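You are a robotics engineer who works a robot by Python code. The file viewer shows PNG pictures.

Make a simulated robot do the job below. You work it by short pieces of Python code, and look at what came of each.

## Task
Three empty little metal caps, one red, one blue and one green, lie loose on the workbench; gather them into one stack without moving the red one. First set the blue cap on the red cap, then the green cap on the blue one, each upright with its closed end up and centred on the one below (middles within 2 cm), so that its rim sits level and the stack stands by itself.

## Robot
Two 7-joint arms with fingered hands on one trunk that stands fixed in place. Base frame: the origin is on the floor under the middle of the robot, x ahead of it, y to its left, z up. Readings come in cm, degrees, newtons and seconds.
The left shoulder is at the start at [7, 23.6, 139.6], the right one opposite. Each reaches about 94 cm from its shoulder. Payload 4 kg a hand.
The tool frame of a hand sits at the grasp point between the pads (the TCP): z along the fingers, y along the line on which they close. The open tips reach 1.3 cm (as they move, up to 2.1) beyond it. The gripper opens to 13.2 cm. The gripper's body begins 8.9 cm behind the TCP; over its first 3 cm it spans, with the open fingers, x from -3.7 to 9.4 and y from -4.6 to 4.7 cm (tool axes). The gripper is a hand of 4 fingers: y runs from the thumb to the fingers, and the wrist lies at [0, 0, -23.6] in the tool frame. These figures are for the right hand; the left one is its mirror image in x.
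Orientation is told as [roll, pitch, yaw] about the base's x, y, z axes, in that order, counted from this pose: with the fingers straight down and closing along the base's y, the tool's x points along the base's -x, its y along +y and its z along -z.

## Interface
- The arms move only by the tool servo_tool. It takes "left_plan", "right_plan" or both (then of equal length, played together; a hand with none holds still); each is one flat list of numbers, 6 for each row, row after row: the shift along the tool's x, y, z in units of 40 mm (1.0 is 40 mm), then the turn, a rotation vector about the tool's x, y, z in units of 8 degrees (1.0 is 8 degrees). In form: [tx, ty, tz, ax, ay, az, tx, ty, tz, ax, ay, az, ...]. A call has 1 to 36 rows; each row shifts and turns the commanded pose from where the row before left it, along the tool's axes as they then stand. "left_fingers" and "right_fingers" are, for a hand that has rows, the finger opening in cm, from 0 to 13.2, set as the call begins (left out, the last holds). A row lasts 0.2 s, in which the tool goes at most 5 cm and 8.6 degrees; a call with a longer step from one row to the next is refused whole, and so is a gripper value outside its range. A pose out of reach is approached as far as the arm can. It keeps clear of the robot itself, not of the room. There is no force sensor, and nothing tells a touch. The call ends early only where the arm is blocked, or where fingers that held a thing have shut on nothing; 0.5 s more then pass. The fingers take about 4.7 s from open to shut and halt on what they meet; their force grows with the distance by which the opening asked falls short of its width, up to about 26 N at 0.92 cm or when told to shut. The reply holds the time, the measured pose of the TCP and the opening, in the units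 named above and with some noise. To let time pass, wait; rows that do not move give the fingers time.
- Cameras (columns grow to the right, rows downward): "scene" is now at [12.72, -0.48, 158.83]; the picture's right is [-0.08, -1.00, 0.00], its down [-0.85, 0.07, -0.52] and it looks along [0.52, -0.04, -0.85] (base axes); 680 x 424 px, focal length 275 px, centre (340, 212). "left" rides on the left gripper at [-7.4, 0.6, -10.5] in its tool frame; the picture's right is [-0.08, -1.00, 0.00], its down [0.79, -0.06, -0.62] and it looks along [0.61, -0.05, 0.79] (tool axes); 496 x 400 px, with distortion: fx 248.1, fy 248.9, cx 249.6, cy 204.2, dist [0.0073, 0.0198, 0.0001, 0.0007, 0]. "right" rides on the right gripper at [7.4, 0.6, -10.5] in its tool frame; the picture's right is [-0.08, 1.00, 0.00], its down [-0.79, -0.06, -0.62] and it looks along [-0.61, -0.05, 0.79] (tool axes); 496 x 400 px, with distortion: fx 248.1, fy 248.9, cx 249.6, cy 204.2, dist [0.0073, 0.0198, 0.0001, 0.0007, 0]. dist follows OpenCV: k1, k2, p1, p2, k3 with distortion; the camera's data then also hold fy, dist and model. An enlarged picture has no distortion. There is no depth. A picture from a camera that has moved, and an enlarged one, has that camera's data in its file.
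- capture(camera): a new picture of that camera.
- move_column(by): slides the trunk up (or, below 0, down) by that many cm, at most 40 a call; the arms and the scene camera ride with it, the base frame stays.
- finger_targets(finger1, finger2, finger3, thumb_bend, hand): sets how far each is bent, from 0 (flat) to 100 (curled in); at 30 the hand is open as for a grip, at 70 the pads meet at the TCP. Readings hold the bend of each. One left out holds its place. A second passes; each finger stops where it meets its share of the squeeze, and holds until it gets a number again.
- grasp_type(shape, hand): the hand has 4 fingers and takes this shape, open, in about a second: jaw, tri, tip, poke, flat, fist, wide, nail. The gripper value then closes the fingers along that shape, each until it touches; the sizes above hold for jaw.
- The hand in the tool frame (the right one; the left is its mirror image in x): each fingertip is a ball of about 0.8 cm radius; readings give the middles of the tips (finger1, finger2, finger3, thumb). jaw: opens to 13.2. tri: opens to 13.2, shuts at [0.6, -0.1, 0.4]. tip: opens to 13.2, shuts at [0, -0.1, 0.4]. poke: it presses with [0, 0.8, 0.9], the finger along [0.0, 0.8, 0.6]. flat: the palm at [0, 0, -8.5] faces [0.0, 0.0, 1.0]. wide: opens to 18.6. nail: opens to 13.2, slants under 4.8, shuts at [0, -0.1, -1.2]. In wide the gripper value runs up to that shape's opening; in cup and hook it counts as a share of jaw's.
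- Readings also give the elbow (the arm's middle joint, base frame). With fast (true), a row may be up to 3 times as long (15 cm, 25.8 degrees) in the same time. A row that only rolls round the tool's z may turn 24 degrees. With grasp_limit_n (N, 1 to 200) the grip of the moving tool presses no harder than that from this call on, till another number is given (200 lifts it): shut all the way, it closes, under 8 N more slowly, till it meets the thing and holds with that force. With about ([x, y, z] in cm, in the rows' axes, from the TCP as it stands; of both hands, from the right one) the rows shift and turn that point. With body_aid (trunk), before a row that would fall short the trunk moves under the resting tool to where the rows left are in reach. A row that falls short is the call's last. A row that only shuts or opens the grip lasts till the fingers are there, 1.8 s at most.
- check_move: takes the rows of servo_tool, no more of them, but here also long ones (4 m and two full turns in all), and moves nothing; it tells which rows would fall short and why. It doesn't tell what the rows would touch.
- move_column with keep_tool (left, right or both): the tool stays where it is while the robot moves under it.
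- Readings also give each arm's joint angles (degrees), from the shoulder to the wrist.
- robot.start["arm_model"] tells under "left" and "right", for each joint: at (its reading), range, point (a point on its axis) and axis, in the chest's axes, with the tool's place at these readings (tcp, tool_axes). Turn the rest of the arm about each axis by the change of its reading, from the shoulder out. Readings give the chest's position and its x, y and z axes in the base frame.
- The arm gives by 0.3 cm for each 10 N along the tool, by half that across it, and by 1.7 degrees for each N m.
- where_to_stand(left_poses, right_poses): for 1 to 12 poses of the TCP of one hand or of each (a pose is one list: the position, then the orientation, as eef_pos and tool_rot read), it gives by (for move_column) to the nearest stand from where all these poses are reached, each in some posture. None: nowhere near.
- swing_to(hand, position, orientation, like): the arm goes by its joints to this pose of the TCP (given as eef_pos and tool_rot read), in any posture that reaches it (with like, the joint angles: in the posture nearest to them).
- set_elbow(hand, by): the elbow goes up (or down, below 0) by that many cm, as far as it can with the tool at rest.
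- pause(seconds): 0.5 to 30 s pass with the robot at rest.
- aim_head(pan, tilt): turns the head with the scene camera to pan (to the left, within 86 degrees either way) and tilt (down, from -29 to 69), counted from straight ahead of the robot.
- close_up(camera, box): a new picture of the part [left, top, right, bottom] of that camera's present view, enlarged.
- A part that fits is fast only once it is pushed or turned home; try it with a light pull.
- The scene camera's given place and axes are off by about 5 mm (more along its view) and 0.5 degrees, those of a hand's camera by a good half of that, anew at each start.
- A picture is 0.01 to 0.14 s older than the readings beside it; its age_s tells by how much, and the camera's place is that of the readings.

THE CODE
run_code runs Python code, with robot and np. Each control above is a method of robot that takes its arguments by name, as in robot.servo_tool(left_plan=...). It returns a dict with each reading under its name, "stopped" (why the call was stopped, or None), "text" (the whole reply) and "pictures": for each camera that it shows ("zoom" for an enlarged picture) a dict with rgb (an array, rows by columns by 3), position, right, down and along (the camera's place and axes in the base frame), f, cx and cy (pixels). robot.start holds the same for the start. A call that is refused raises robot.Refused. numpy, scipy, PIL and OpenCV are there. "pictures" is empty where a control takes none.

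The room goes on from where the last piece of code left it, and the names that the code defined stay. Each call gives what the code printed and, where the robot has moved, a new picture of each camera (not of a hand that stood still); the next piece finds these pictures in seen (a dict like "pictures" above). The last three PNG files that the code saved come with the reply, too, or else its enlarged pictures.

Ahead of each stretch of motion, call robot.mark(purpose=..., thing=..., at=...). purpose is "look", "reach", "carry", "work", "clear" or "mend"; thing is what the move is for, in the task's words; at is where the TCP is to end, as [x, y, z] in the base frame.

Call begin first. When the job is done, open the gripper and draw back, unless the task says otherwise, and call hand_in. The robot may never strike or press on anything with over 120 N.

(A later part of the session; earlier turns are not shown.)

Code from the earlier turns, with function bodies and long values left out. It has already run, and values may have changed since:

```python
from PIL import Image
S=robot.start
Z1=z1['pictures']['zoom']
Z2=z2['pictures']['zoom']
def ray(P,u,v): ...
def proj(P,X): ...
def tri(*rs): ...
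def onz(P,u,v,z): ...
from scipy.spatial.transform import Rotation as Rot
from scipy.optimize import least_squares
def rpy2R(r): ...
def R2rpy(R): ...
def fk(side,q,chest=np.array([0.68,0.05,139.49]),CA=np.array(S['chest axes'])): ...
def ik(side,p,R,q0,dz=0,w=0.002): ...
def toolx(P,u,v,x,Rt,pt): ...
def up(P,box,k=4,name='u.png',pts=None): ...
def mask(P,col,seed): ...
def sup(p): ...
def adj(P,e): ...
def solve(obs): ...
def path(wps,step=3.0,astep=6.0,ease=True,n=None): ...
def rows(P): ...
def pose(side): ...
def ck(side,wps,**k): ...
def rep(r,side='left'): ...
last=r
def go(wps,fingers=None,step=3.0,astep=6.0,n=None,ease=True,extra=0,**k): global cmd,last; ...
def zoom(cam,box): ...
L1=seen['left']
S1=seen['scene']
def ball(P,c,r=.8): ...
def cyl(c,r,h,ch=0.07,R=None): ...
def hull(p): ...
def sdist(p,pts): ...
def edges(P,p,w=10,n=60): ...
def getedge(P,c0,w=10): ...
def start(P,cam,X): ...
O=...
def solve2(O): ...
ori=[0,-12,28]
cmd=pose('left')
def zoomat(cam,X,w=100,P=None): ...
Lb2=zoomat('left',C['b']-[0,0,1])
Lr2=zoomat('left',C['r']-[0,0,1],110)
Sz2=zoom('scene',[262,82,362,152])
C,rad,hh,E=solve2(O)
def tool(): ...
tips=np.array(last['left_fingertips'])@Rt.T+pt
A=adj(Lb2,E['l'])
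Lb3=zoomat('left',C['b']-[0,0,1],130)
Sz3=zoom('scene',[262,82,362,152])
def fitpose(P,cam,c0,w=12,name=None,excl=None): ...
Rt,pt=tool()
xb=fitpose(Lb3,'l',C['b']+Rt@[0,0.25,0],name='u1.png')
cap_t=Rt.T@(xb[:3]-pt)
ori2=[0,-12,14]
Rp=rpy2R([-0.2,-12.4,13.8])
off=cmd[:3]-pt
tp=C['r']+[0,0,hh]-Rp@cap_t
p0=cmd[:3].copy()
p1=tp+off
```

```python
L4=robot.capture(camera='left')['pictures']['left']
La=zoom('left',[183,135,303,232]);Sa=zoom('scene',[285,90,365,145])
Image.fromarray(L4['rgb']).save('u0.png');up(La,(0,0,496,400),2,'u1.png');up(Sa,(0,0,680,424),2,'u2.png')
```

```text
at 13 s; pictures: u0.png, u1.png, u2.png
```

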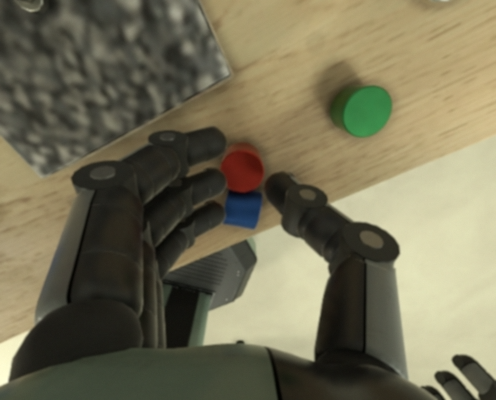

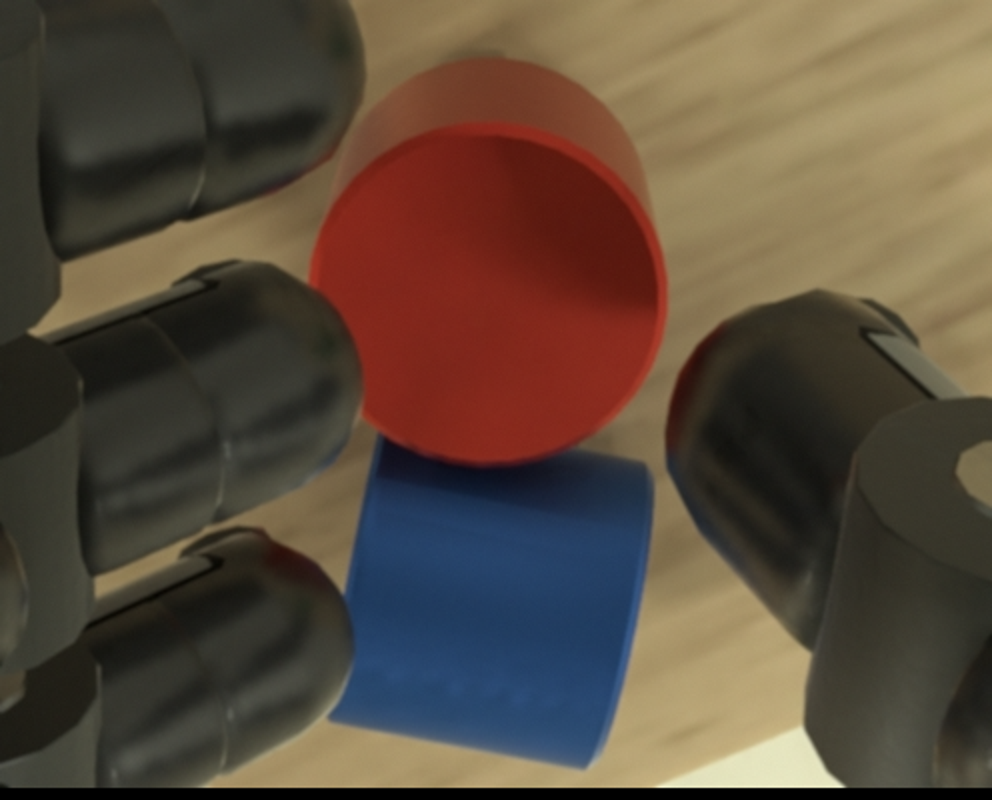

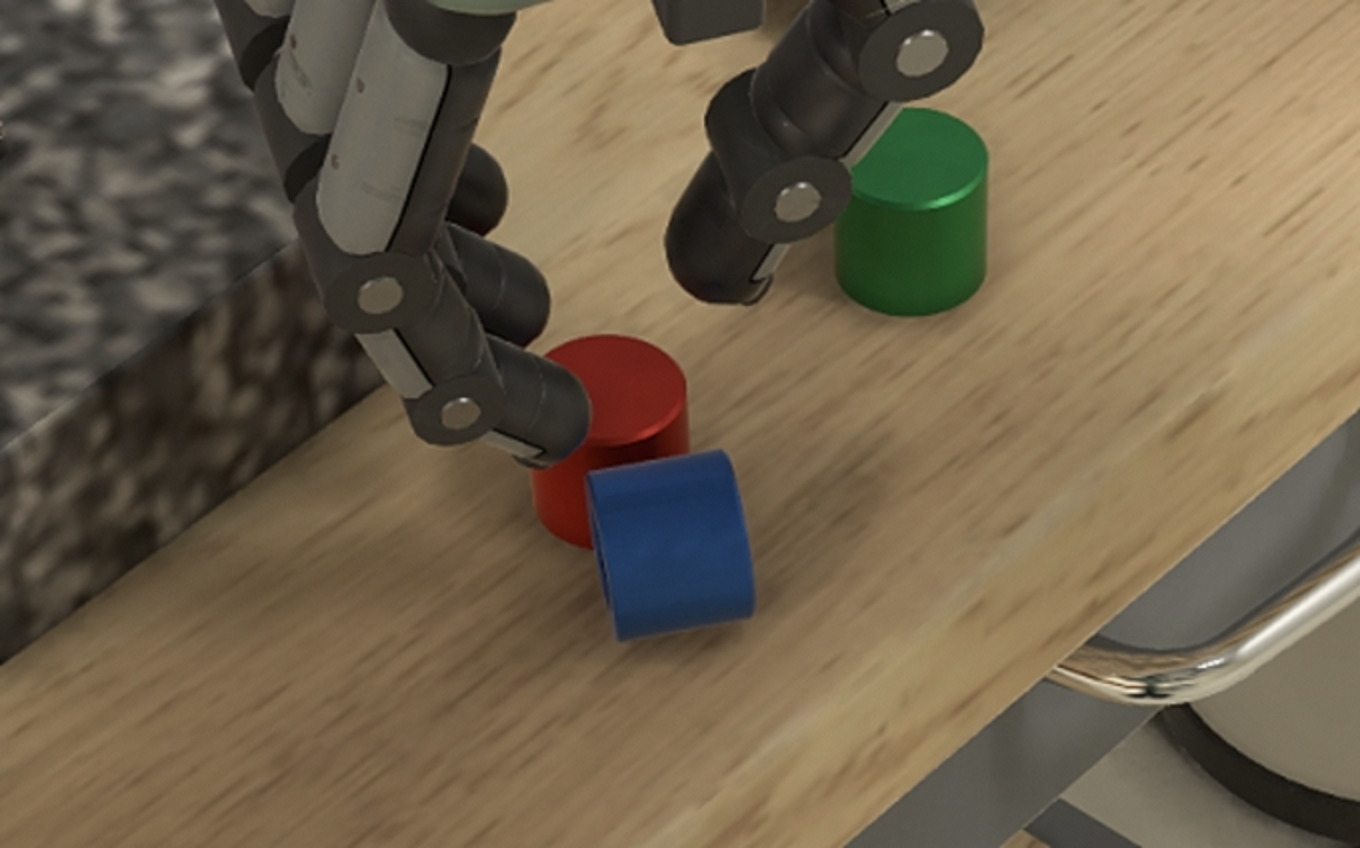

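```python
ZB=C['r'][2]-hh
xr=fitpose(La,'l',C['r'],w=8,excl=lambda e:(e[:,0]<185)&(e[:,1]>135)|(e[:,0]<185)&(e[:,1]<90))
def lying(x):
    u=np.array([np.cos(np.radians(x[2])),np.sin(np.radians(x[2])),0]);R=np.stack([np.cross([0,0,1.],u),[0,0,1.],u],1)
    return cyl(np.array([x[0],x[1],ZB+rad])+u*hh/2,rad,hh,R=R)
def fitlying(views,x,w=14):
    x=np.array(x,float)
    for ww in(w,w*.7,6,4):
        es=[(A,edges(A,proj(A,lying(x)),ww,80)) for A in views]
        x=least_squares(lambda x:np.concatenate([sdist(proj(A,lying(x)),e) for A,e in es]),x,loss='cauchy',f_scale=1.).x
    return x
AL=adj(La,E['l']);AS=adj(Sa,E['s'])
c0=onz(AL,245,300,ZB+rad);xl=fitlying([AL],[c0[0],c0[1],-80]);print(c0,xl)
up(La,(0,0,496,400),2,'u1.png',np.r_[proj(AL,lying(xl))[120::3],proj(AL,cyl(C['r'],rad,hh))[120::3]])
up(Sa,(200,100,520,360),3,'u2.png',np.r_[proj(AS,lying(xl))[120::3],proj(AS,cyl(C['r'],rad,hh))[120::3]])
ns=lambda p:np.array([(p[0]+p[1])*.7071,(p[1]-p[0])*.7071])
xy=lambda n,s:np.array([(n-s)*.7071,(n+s)*.7071])
A1=adj(L1,E['l']);A0=adj(S['pictures']['left'],E['l']);As=adj(S1,E['s'])
print('edge',[ns(onz(A1,u,v,ZB)) for u,v in[(235,212),(495,160),(0,260)]])
print('granite',ns(tri(ray(adj(Z1,E['s']),134,295),ray(adj(Z2,E['l']),98,103))[0]))
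for a,b in[((324,110),(251,148)),((263,11),(218,132)),((216,190),(186,203)),((149,132),(152,175))]:
    X,e=tri(ray(A0,*a),ray(As,*b));print('tray',X,ns(X),e[0])
for a,b in[((287,109),(230,153)),((249,148),(205,161))]:
    X,e=tri(ray(A0,*a),ray(As,*b));print('plug',X,ns(X),e[0])
print('blue',ns(xl))
Rt,pt=tool();A4=adj(L4,E['l'])
print([toolx(A4,u,v,-3.3,Rt,pt) for u,v in[(103,173),(169,136)]],[toolx(A4,u,v,-1.1,Rt,pt) for u,v in[(371,239),(309,195)]])
q=np.array(last['left_joint angles'])
for t in (2,4,6): print(t,ik('left',np.r_[xl[:2],91.65],rpy2R([0,-t,xl[2]+90]),q,-16.7)[:2])
for yaw in (45,30):
  q=np.array(last['left_joint angles'])
  for p in (-55,-45,-30,-15,0,10,20,30,40):
    q,e,el=ik('left',np.r_[xy(51,-36),91.8],rpy2R([0,p,yaw]),q,-16.7);print(yaw,p,np.round(q),round(e,2),el)
```

```text
fit [72.09 -0.04 92.38 -0.32 -0.68] 67 of 71
[69.19 -1.   91.38] [ 69.28  -0.93 -84.47]
edge [array([ 45.16, -40.64]), array([ 45.01, -61.97]), array([ 45.26, -18.02])]
granite [ 56.27 -41.07]
tray [61.05 17.47 92.97] [ 55.52 -30.81] 0.5508271503821588
tray [69.04 26.22 91.72] [ 67.35 -30.28] 0.23686045831581234
tray [47.62 30.48 91.53] [ 55.23 -12.12] 0.24028169868200033
tray [55.92 39.34 91.75] [ 67.36 -11.73] 0.16034390106767624
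plug [60.52 22.12 92.56] [ 58.43 -27.15] 0.0956076297782227
plug [56.34 26.3  94.87] [ 58.43 -21.24] 0.06625968359864391
blue [ 48.33 -49.64]
[array([-3.3 ,  4.56, -4.34]), array([-3.3 ,  3.36, -1.31])] [array([-1.1 , -4.69, -4.25]), array([-1.1 , -2.82, -1.62])]
2 (array([ 100.03,  -18.86, -146.6 ,   31.57,  -57.  ,   52.54, -111.6 ]), np.float64(0.0019289346382056081))
4 (array([ 100.46,  -16.84, -139.64,   34.13,  -61.16,   44.62, -114.43]), np.float64(0.0011001726001307465))
6 (array([ 101.2 ,  -14.33, -134.01,   38.38,  -62.76,   37.29, -114.58]), np.float64(0.00033061761725506955))
45 -55 [ 108.  -18. -139.   86.  -82.   -9.  -33.] 0.0 [ 38.54  10.69 130.62]
45 -45 [ 111.  -11. -135.   88.  -77.   -6.  -40.] 0.0 [ 39.27  14.7  132.91]
45 -30 [ 113.   -1. -131.   89.  -69.    2.  -50.] 0.0 [ 39.77  20.53 134.57]
45 -15 [ 113.    7. -129.   85.  -64.   13.  -60.] 0.0 [ 39.91  25.16 134.44]
45 0 [ 110.   11. -128.   77.  -61.   27.  -69.] 0.0 [ 40.11  27.89 133.08]
45 10 [ 108.   12. -129.   70.  -60.   38.  -75.] 0.0 [ 40.42  28.45 131.71]
45 20 [ 106.   11. -132.   61.  -59.   51.  -81.] 0.0 [ 40.9   27.86 130.08]
45 30 [ 103.    8. -138.   51.  -54.   68.  -83.] 0.0 [ 41.43  26.34 128.06]
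45 40 [  98.    5. -146.   40.  -45.   85.  -81.] 0.0 [ 41.84  25.04 124.98]
30 -55 [ 111.  -12. -139.   99.  -77.  -23.  -37.] 0.0 [ 39.12  14.06 132.79]
30 -45 [ 114.   -5. -136.  100.  -70.  -17.  -47.] 0.0 [ 39.37  18.24 134.85]
30 -30 [ 116.    4. -132.   97.  -62.   -5.  -61.] 0.0 [ 39.35  23.51 136.02]
30 -15 [ 115.    9. -131.   90.  -59.   10.  -72.] 0.0 [ 39.4   26.7  135.48]
30 0 [ 112.   10. -131.   78.  -58.   29.  -82.] 0.0 [ 39.9  27.4 133.9]
30 10 [ 110.    8. -134.   68.  -58.   43.  -89.] 0.0 [ 40.49  26.3  132.38]
30 20 [ 107.    4. -141.   56.  -56.   61.  -94.] 0.0 [ 41.1   23.82 130.41]
30 30 [ 101.   -0. -147.   43.  -60.   76. -103.] 0.97 [ 41.64  21.68 127.  ]
30 40 [ 100.    3. -147.   45.  -50.   83.  -95.] 3.32 [ 41.74  23.81 126.51]
at 13 s; pictures: u1.png, u2.png
```

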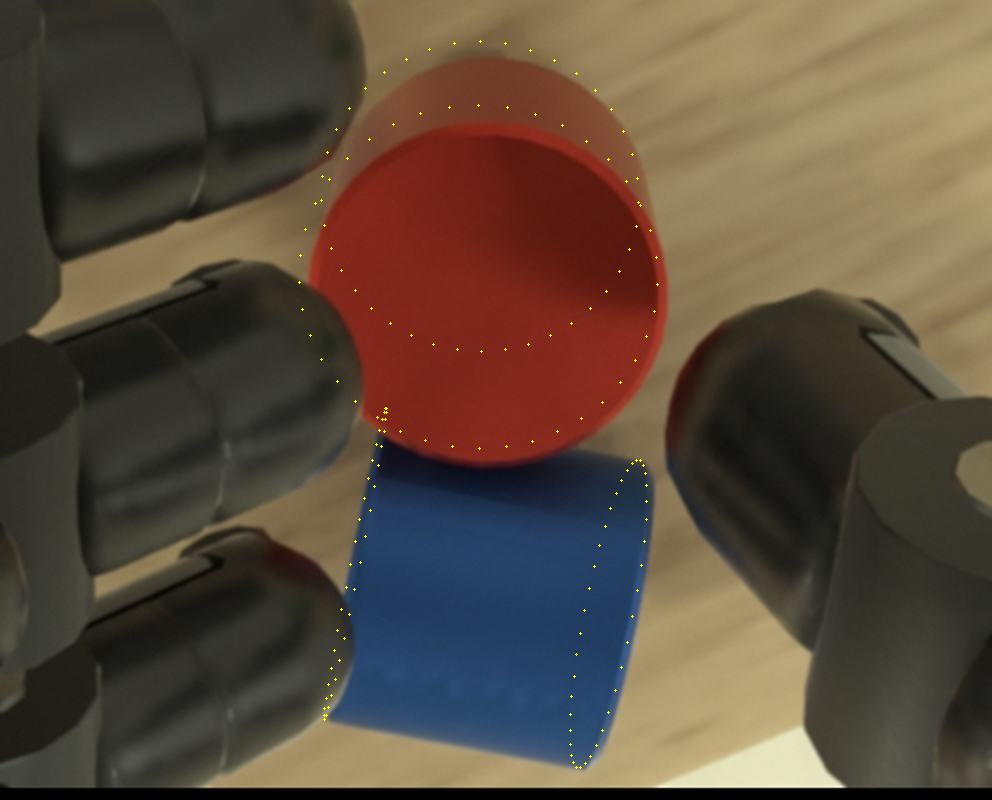

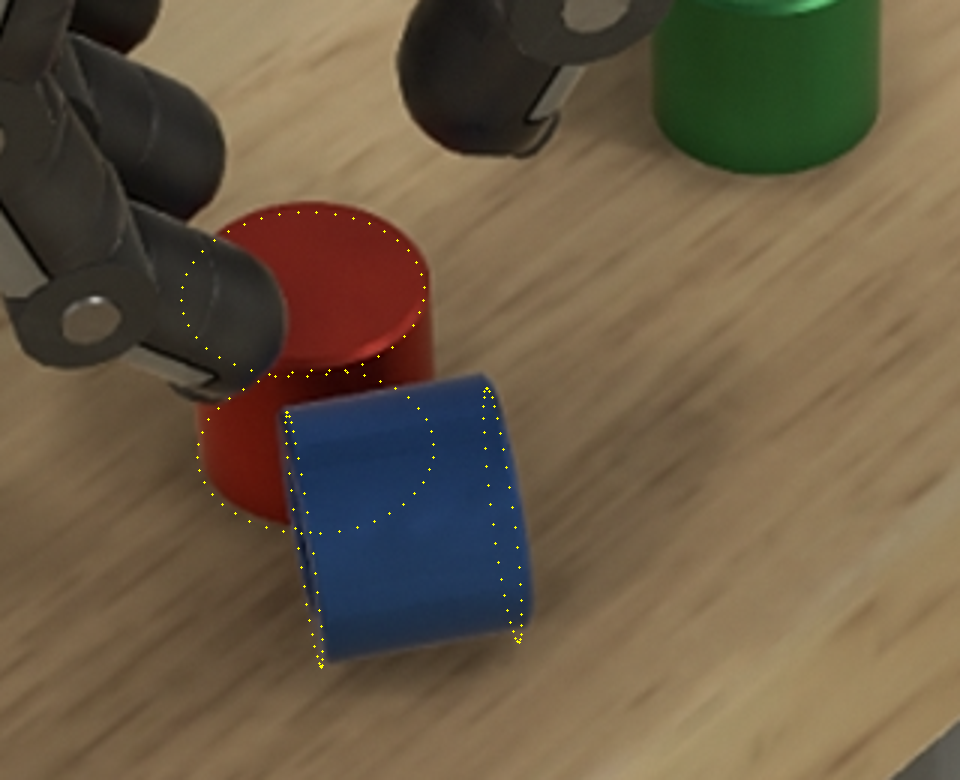

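```python
cmd=pose('left')
yw=xl[2]+90;oB=[0,-3.5,yw];RB=rpy2R(oB)
tB=np.r_[xl[:2]+[0.03,0.04],ZB+1.12]-RB@[0,0.1,0.5];print(tB)
robot.mark(purpose='mend',thing='blue cap',at=[float(x) for x in tB])
go([list(tB+[0.2,0.05,3.3])+[0,-4,yw+.5],list(tB+[0,0,2.0])+oB,list(tB)+oB],fingers=6.4,step=0.8,astep=2.0)
Lc=zoomat('left',np.r_[xl[:2],ZB+rad],170);Sc=zoom('scene',[285,90,365,145])
xl2=fitlying([adj(Lc,E['l'])],xl,8);print(xl2)
Rt,pt=tool();print('cap in tool',Rt.T@(np.r_[xl2[:2],ZB+1.12]-pt),np.array(last['left_fingertips'])@Rt.T+pt)
up(Lc,(0,0,496,400),2,'u1.png',proj(adj(Lc,E['l']),lying(xl2))[120::4]);Image.fromarray(Sc['rgb']).save('u2.png')
```

```text
[69.29 -0.99 91.61]
rows 13 cmd [69.29 -0.99 91.61  0.   -3.5   5.53]
t
  16.6
  stopped
  None
  eef_pos=[69.29, -0.89, 91.78]
  tool_rot=[0.1, -3.5, 5.9]
  gripper_width=6.31
  bend=[51.0, 51.0, 51.0, 51.0]
  fingertips=[[-2.27, 3.94, 0.5], [-0.04, 4.0, 0.68], [2.3, 3.88, 0.49], [0.0, -4.14, 0.39]]
  joint angles=[100.9, -16.2, -137.7, 34.7, -63.2, 43.4, -115.5]
  [0.55, -0.08, 122.75]
[ 69.44  -0.79 -84.48]
cap in tool [-0.11  0.08  0.68] [[71.17  3.27 91.43]
 [68.96  3.1  91.11]
 [66.64  2.74 91.16]
 [69.74 -5.   91.38]]
at 17 s; pictures: scene, left, u1.png, u2.png
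```

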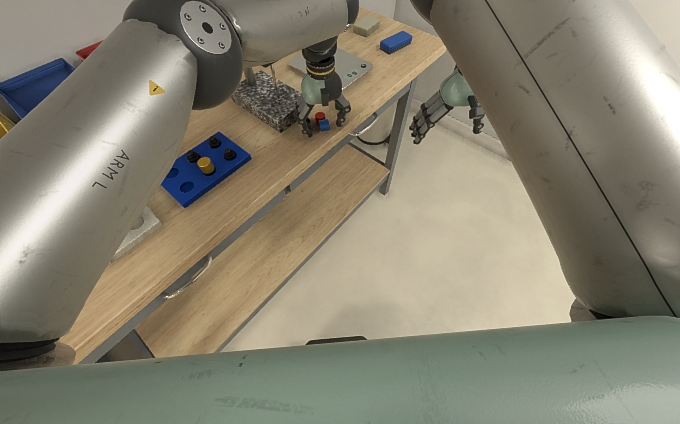

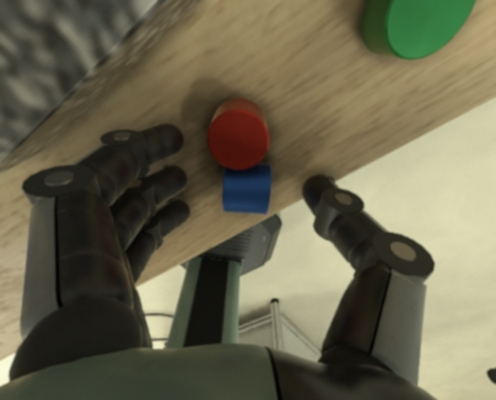

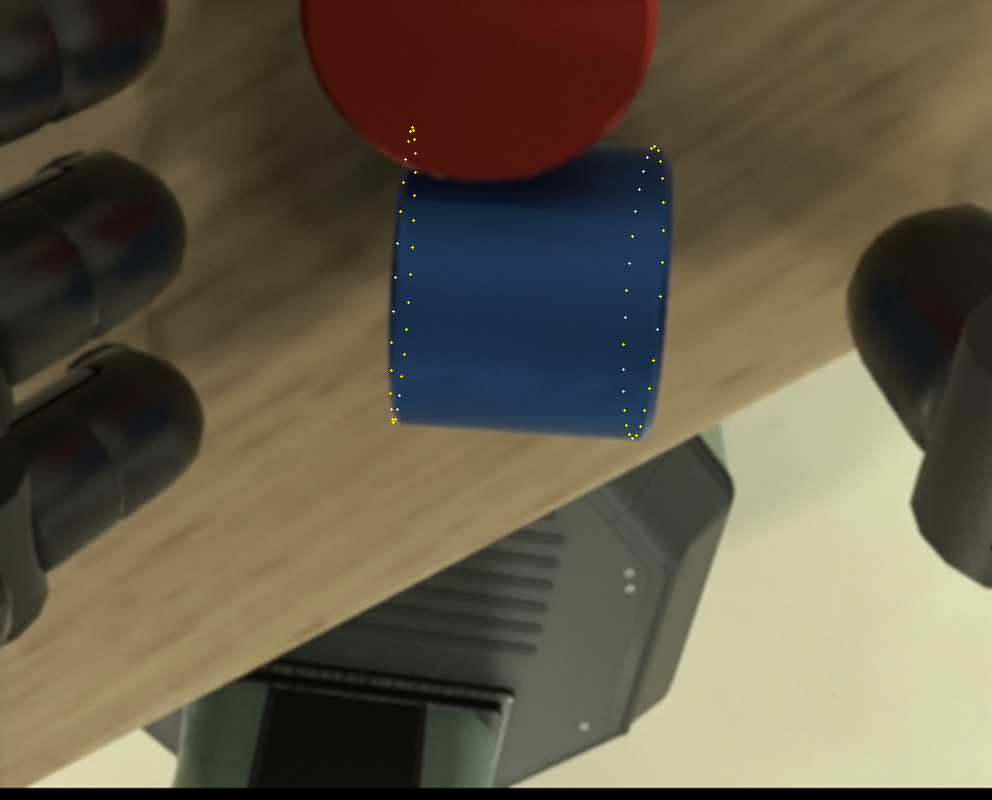

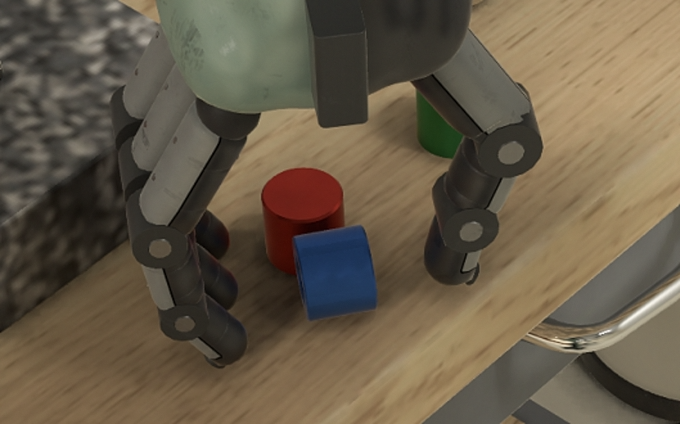

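```python
go([list(cmd[:3]+[0,0,-0.18])+oB],n=1,grasp_limit_n=3)
last=robot.finger_targets(hand='left',finger2=70,thumb_bend=65);rep(last)
Lc=zoomat('left',np.r_[xl[:2],ZB+rad],150,P=L4);Sc=zoom('scene',[285,90,365,145])
up(Lc,(0,0,496,400),2,'u1.png',proj(adj(Lc,E['l']),lying(xl2))[120::4]);up(Sc,(100,100,560,400),2,'u2.png')
```

```text
rows 1 cmd [69.29 -0.99 91.43  0.   -3.5   5.53]
t
  17.2
  stopped
  None
  eef_pos=[69.18, -0.85, 91.64]
  tool_rot=[0.3, -3.5, 5.9]
  gripper_width=6.31
  bend=[51.0, 51.0, 51.0, 51.0]
  fingertips=[[-2.27, 3.94, 0.5], [-0.04, 4.0, 0.68], [2.3, 3.88, 0.49], [0.0, -4.14, 0.39]]
  joint angles=[100.7, -16.4, -138.0, 34.5, -63.0, 43.6, -115.4]
  [0.53, -0.09, 122.75]
t
  18.5
  stopped
  None
  eef_pos=[69.16, -0.86, 91.62]
  tool_rot=[0.4, -3.5, 5.9]
  gripper_width=6.32
  bend=[51.0, 52.0, 51.0, 55.0]
  fingertips=[[-2.27, 3.94, 0.5], [-0.03, 3.64, 0.57], [2.26, 3.96, 0.55], [-0.04, -3.45, 0.47]]
  joint angles=[100.7, -16.5, -138.1, 34.5, -63.0, 43.7, -115.5]
  [0.54, -0.1, 122.75]
at 18 s; pictures: scene, u1.png, u2.png
```

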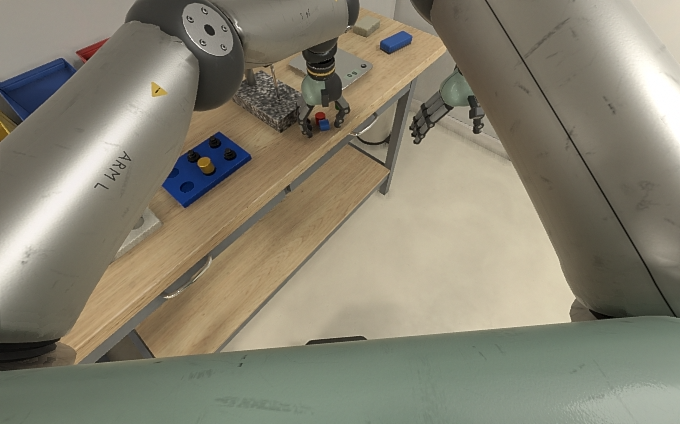

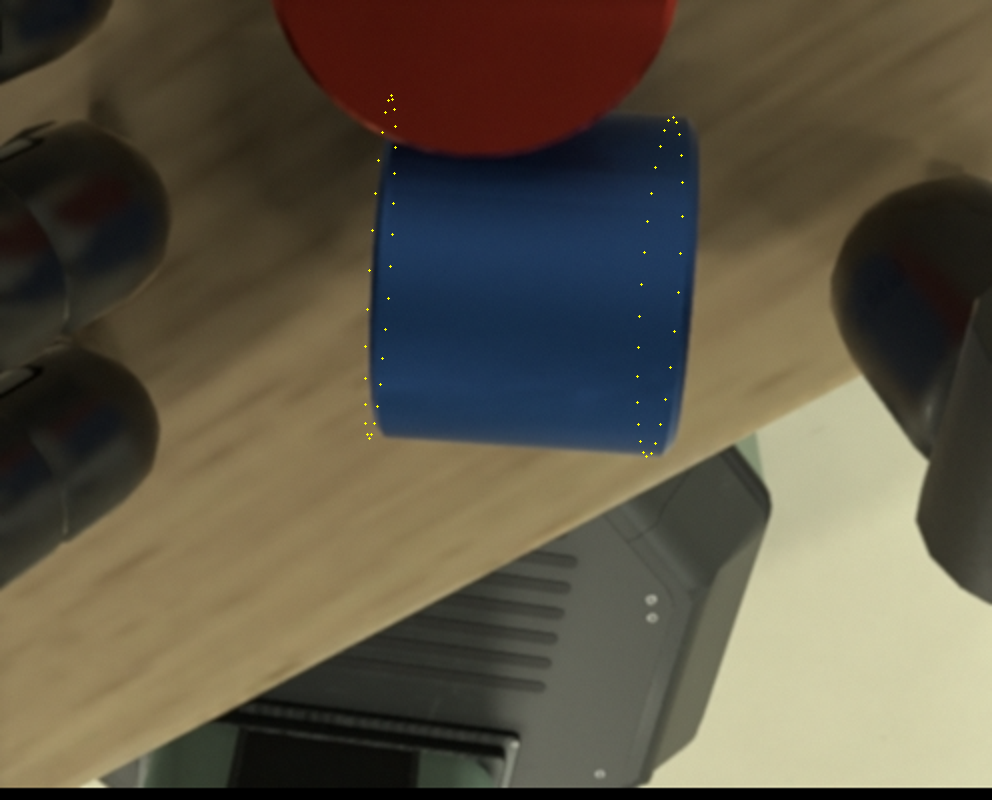

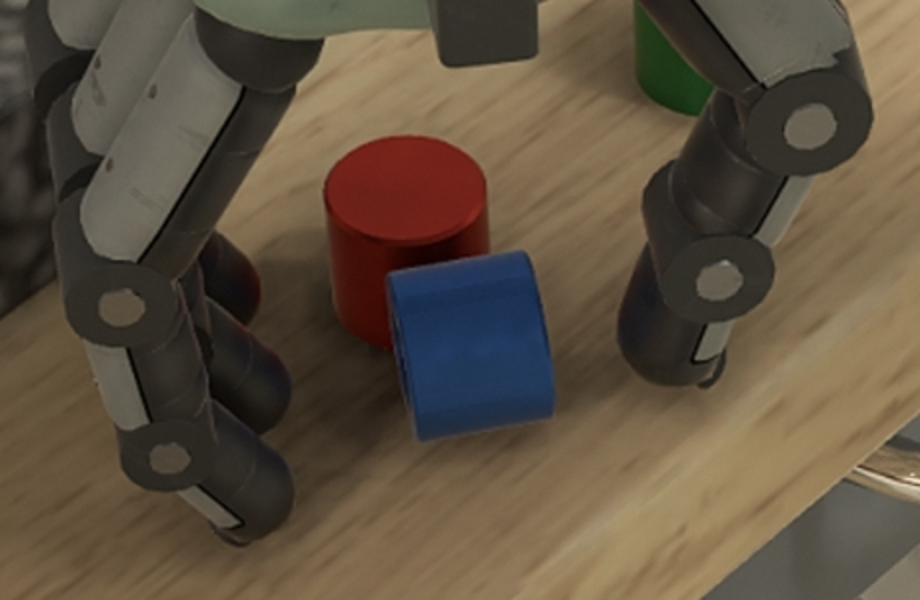

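```python
r=robot.capture(camera='left');print(r['text'])
Sc=zoom('scene',[295,105,355,145]);Image.fromarray(Sc['rgb']).save('u2.png')
Ld=zoom('left',[140,140,230,230]);Image.fromarray(Ld['rgb']).save('u1.png')
Le=zoom('left',[270,140,350,210]);Image.fromarray(Le['rgb']).save('u3.png')
```

```text
taken
at 18 s; pictures: u2.png, u1.png, u3.png
```

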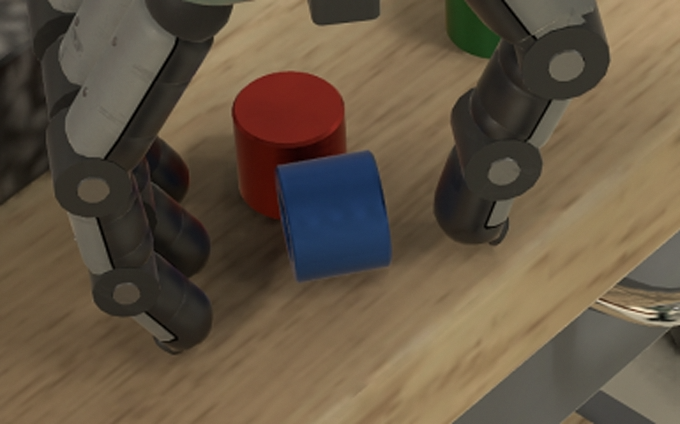

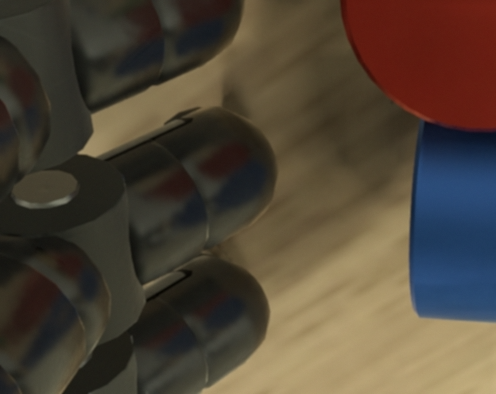

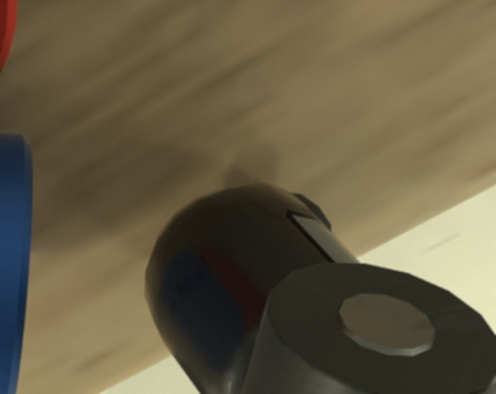

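```python
def rep(r,side='left'):
    print('t',r['time'],'stopped',r['stopped'],*[f"{k}={r[side+'_'+k]}" for k in('eef_pos','tool_rot','gripper_width','bend','fingertips','joint angles')])
    for l in r['text'].split('\n'):
        if ': ' not in l or 'reach' in l or 'row' in l: print('!!',l)
last=robot.pause(seconds=0.5);rep(last)
```

```text
t 19.0 stopped None eef_pos=[69.16, -0.86, 91.62] tool_rot=[0.4, -3.5, 5.9] gripper_width=6.17 bend=[51.0, 53.0, 51.0, 56.0] fingertips=[[-2.27, 3.94, 0.5], [-0.03, 3.64, 0.57], [2.26, 3.96, 0.55], [-0.06, -3.36, 0.37]] joint angles=[100.7, -16.4, -138.0, 34.5, -63.0, 43.7, -115.5]
at 19 s; pictures: scene
```

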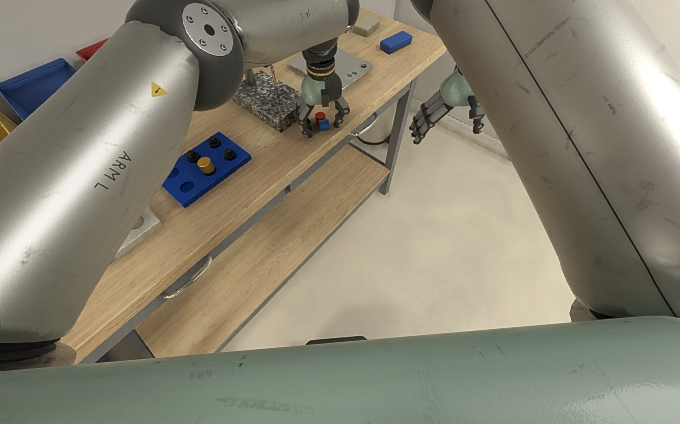

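```python
go([list(cmd[:3]+[0.05,0,0.33])+oB],n=1,extra=3)
Lc=zoomat('left',np.r_[xl[:2],ZB+rad],150,P=L4);Sc=zoom('scene',[295,105,355,145])
up(Lc,(0,0,496,400),2,'u1.png',proj(adj(Lc,E['l']),lying(xl2))[120::4]);Image.fromarray(Sc['rgb']).save('u2.png')
```

```text
rows 1 cmd [69.34 -0.99 91.76  0.   -3.5   5.53]
t 20.3 stopped None eef_pos=[69.31, -0.9, 91.77] tool_rot=[0.3, -3.5, 5.9] gripper_width=5.64 bend=[51.0, 54.0, 51.0, 59.0] fingertips=[[-2.27, 3.94, 0.5], [-0.07, 3.52, 0.62], [2.26, 3.96, 0.55], [0.01, -2.79, 0.42]] joint angles=[100.8, -16.5, -138.1, 34.4, -63.0, 43.9, -115.5]
at 20 s; pictures: scene, left, u1.png, u2.png
```

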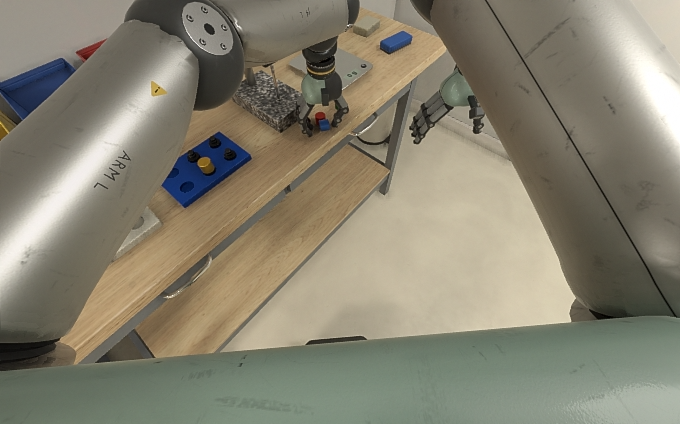

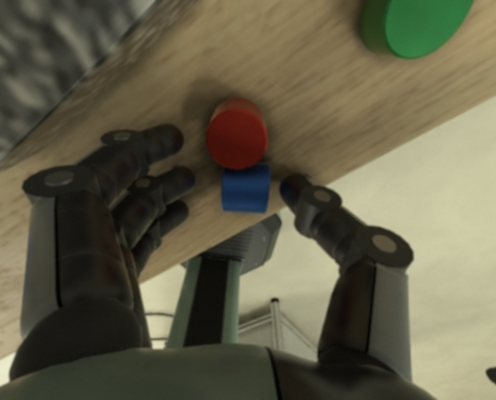

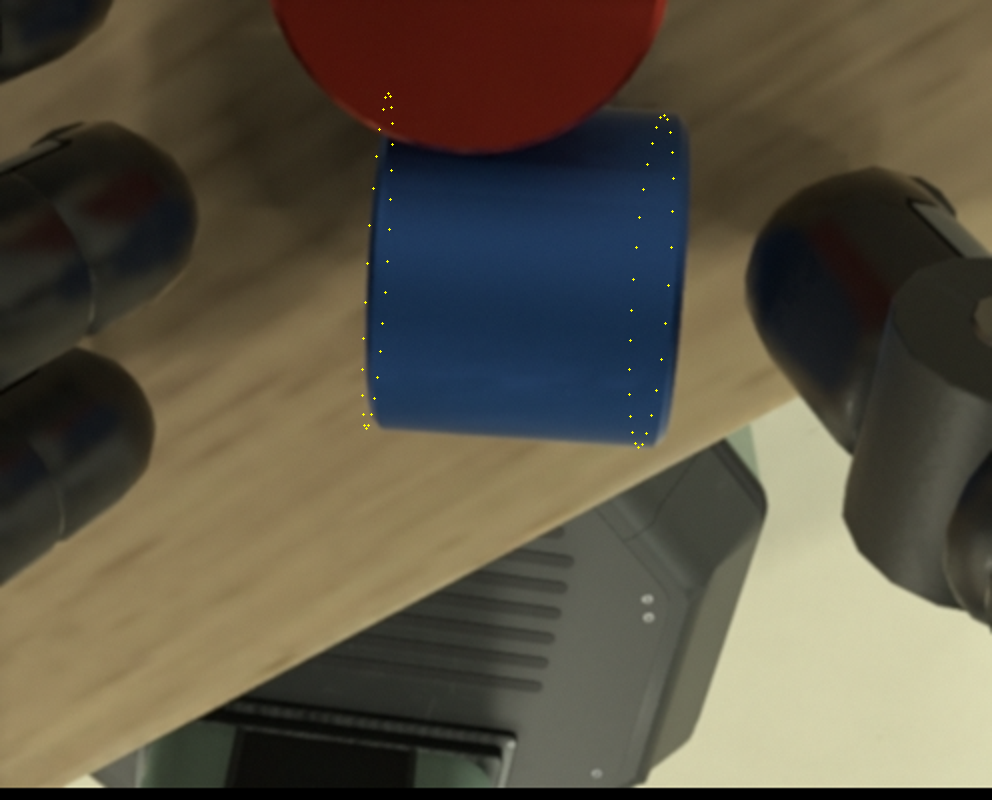

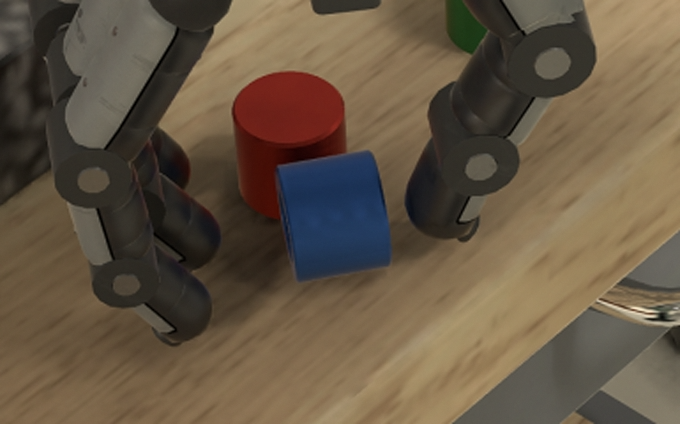

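```python
last=robot.finger_targets(hand='left',finger2=68,thumb_bend=63);rep(last)
last=robot.servo_tool(left_plan=[0.]*6*8,grasp_limit_n=8);rep(last)
Lc=zoomat('left',np.r_[xl[:2],ZB+rad],150,P=L4);Sc=zoom('scene',[295,105,355,145])
up(Lc,(0,0,496,400),2,'u1.png',proj(adj(Lc,E['l']),lying(xl2))[120::4]);Image.fromarray(Sc['rgb']).save('u2.png')
```

```text
t 21.6 stopped None eef_pos=[69.31, -0.91, 91.76] tool_rot=[0.3, -3.5, 5.9] gripper_width=5.04 bend=[51.0, 56.0, 51.0, 63.0] fingertips=[[-2.27, 3.94, 0.5], [0.02, 3.02, 0.62], [2.26, 3.96, 0.55], [0.0, -2.05, 0.38]] joint angles=[100.8, -16.5, -138.1, 34.3, -63.0, 43.9, -115.5]
t 23.7 stopped None eef_pos=[69.31, -0.89, 91.75] tool_rot=[0.3, -3.5, 5.9] gripper_width=5.06 bend=[51.0, 68.0, 51.0, 62.0] fingertips=[[-2.27, 3.94, 0.5], [-0.01, 1.09, 0.41], [2.26, 3.96, 0.55], [-0.04, -2.26, 0.42]] joint angles=[100.8, -16.5, -138.1, 34.3, -63.0, 43.9, -115.5]
at 24 s; pictures: scene, left, u1.png, u2.png
```

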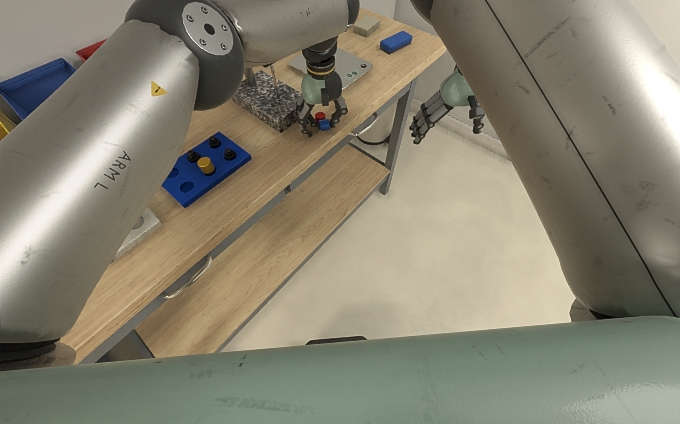

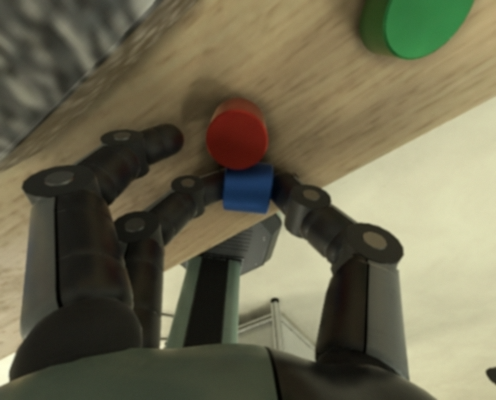

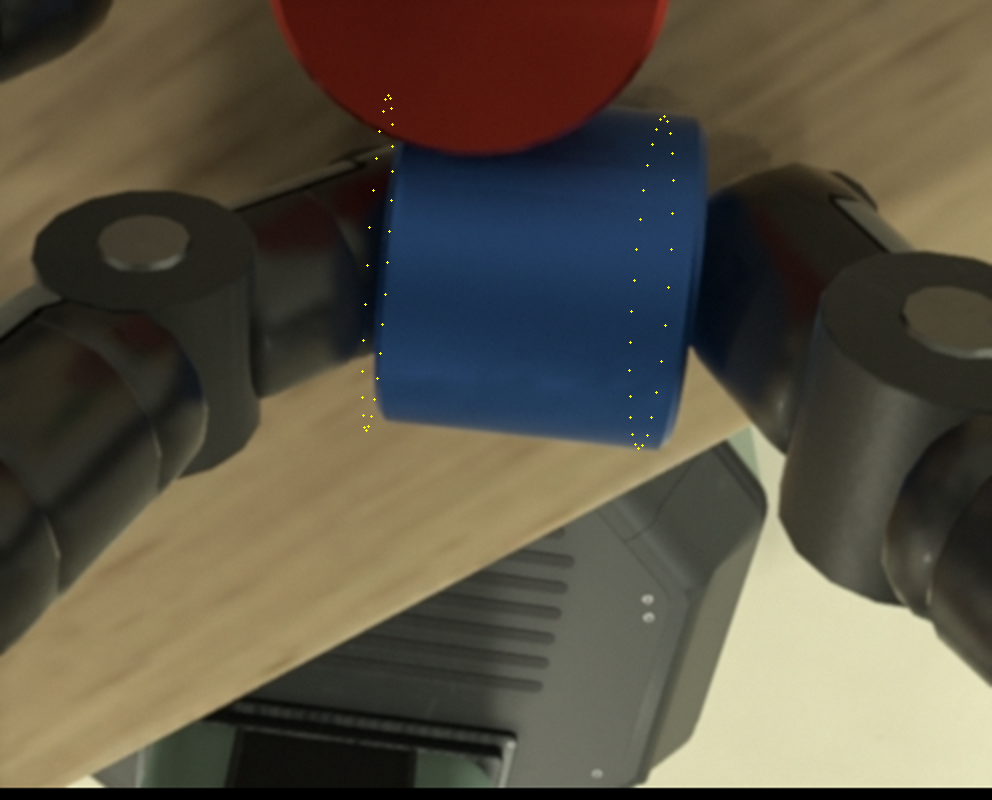

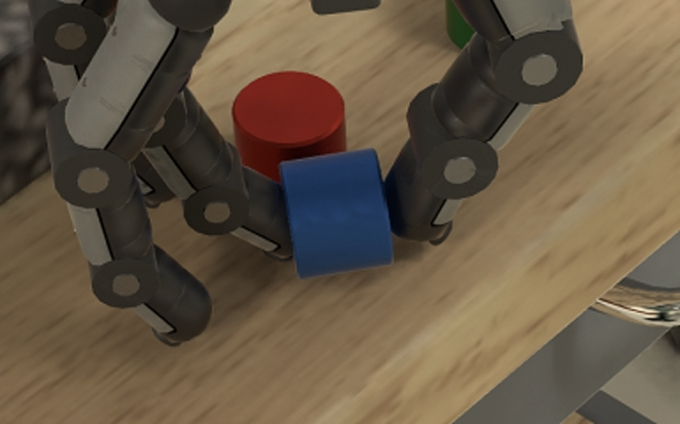

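```python
zc=cmd[2]-0.03;print(ns(cmd))
robot.mark(purpose='mend',thing='blue cap',at=[*map(float,xy(51.3,-36.3)),float(zc)])
go([[*xy(48.6,-44.0),zc,0,-3,-14]],step=1.3,astep=5)
Lc=zoom('left',[171,129,321,250]);Sc=zoomat('scene',np.r_[cmd[:2],ZB+rad],80)
up(Lc,(0,0,496,400),2,'u1.png');Image.fromarray(Sc['rgb']).save('u2.png')
```

```text
[ 48.33 -49.73]
rows 6 cmd [ 65.48   3.25  91.73   0.    -3.   -14.  ]
t 26.1 stopped None eef_pos=[65.32, 3.32, 91.76] tool_rot=[0.3, -3.1, -14.2] gripper_width=4.95 bend=[51.0, 67.0, 51.0, 64.0] fingertips=[[-2.27, 3.94, 0.5], [0.05, 1.29, 0.53], [2.26, 3.96, 0.55], [-0.07, -2.08, 0.4]] joint angles=[108.3, -0.8, -129.5, 63.5, -58.9, 30.7, -126.4]
at 26 s; pictures: scene, left, u1.png, u2.png
```

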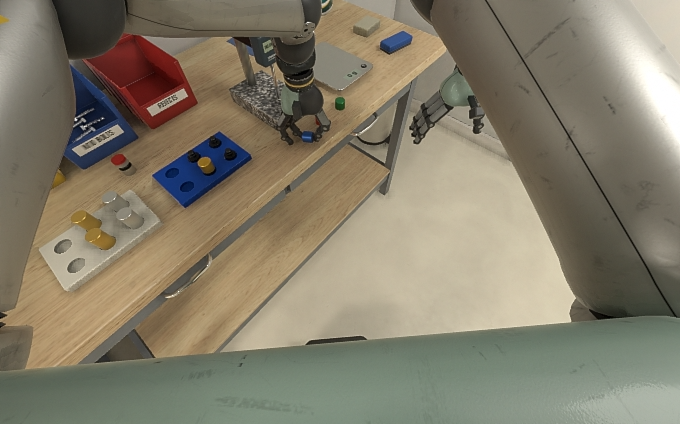

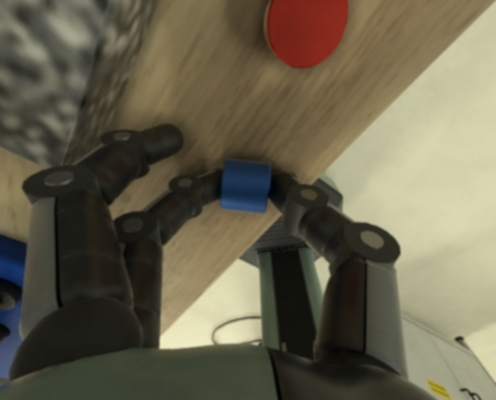

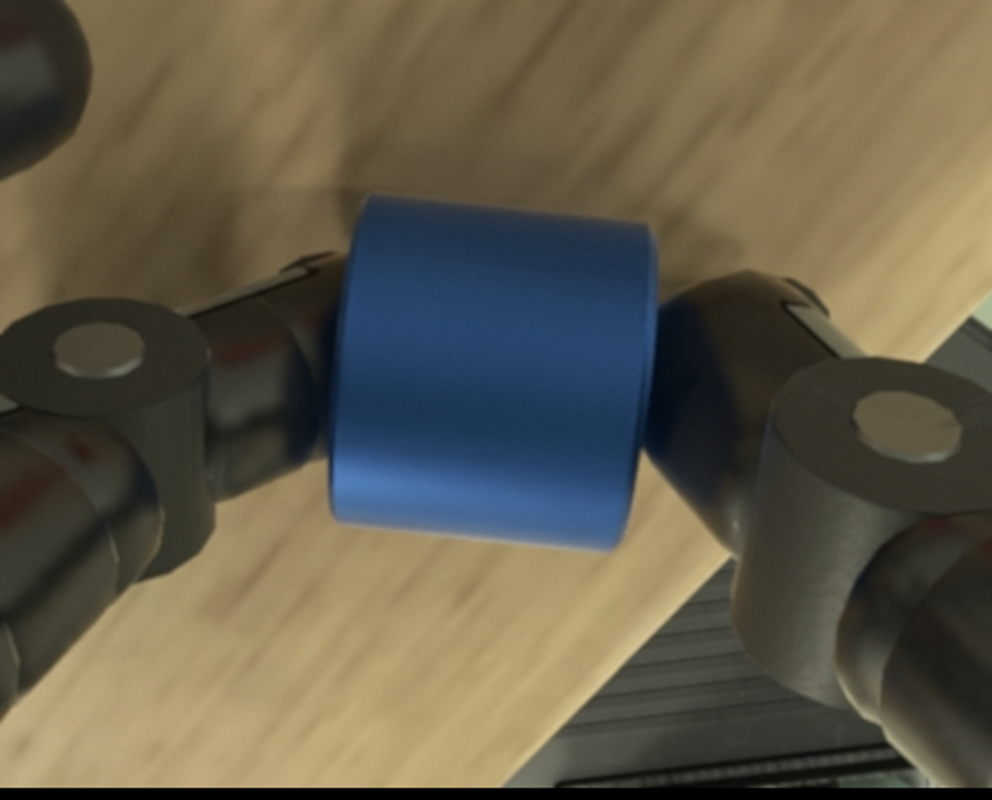

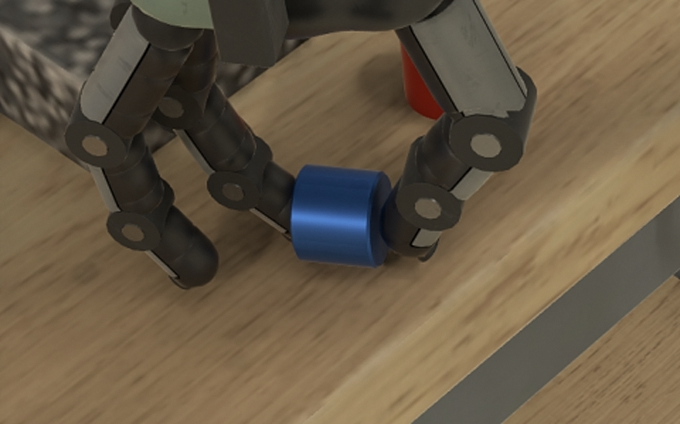

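```python
go([[*xy(48.9,-38.5),zc,0,-3,-33],[*xy(50.8,-36.0),zc-0.05,0,-3,-43.5]],step=1.5,astep=5)
Lc=zoom('left',[171,129,321,250]);Image.fromarray(Lc['rgb']).save('u0.png')
last=robot.servo_tool(left_plan=[0.]*6*6,left_fingers=6.4);rep(last)
Lc=zoom('left',[171,129,321,250]);Sc=zoomat('scene',np.r_[cmd[:2],ZB+rad],80)
xl3=fitlying([adj(Lc,E['l'])],[*last['left_eef_pos'][:2],-135],14);print(xl3,ns(xl3))
up(Lc,(0,0,496,400),2,'u1.png',proj(adj(Lc,E['l']),lying(xl3))[120::4]);Image.fromarray(Sc['rgb']).save('u2.png')
```

```text
rows 8 cmd [ 61.38  10.47  91.68   0.    -3.   -43.5 ]
t 28.2 stopped None eef_pos=[61.26, 10.55, 91.64] tool_rot=[0.0, -3.3, -43.4] gripper_width=5.27 bend=[51.0, 69.0, 51.0, 61.0] fingertips=[[-2.27, 3.94, 0.5], [-0.02, 0.99, 0.52], [2.26, 3.96, 0.55], [0.04, -2.44, 0.3]] joint angles=[114.5, 13.2, -132.3, 84.4, -52.6, 25.2, -151.5]
t 29.9 stopped None eef_pos=[61.15, 10.65, 91.57] tool_rot=[0.0, -3.1, -43.2] gripper_width=7.02 bend=[45.0, 51.0, 44.0, 51.0] fingertips=[[-2.28, 4.95, 0.52], [0.05, 3.9, 0.45], [2.29, 5.03, 0.46], [-0.07, -4.08, 0.25]] joint angles=[114.4, 13.2, -132.2, 84.3, -52.6, 25.3, -151.4]
[  61.13   10.33 -134.63] [ 50.53 -35.92]
at 30 s; pictures: scene, left, u0.png, u1.png, u2.png
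```

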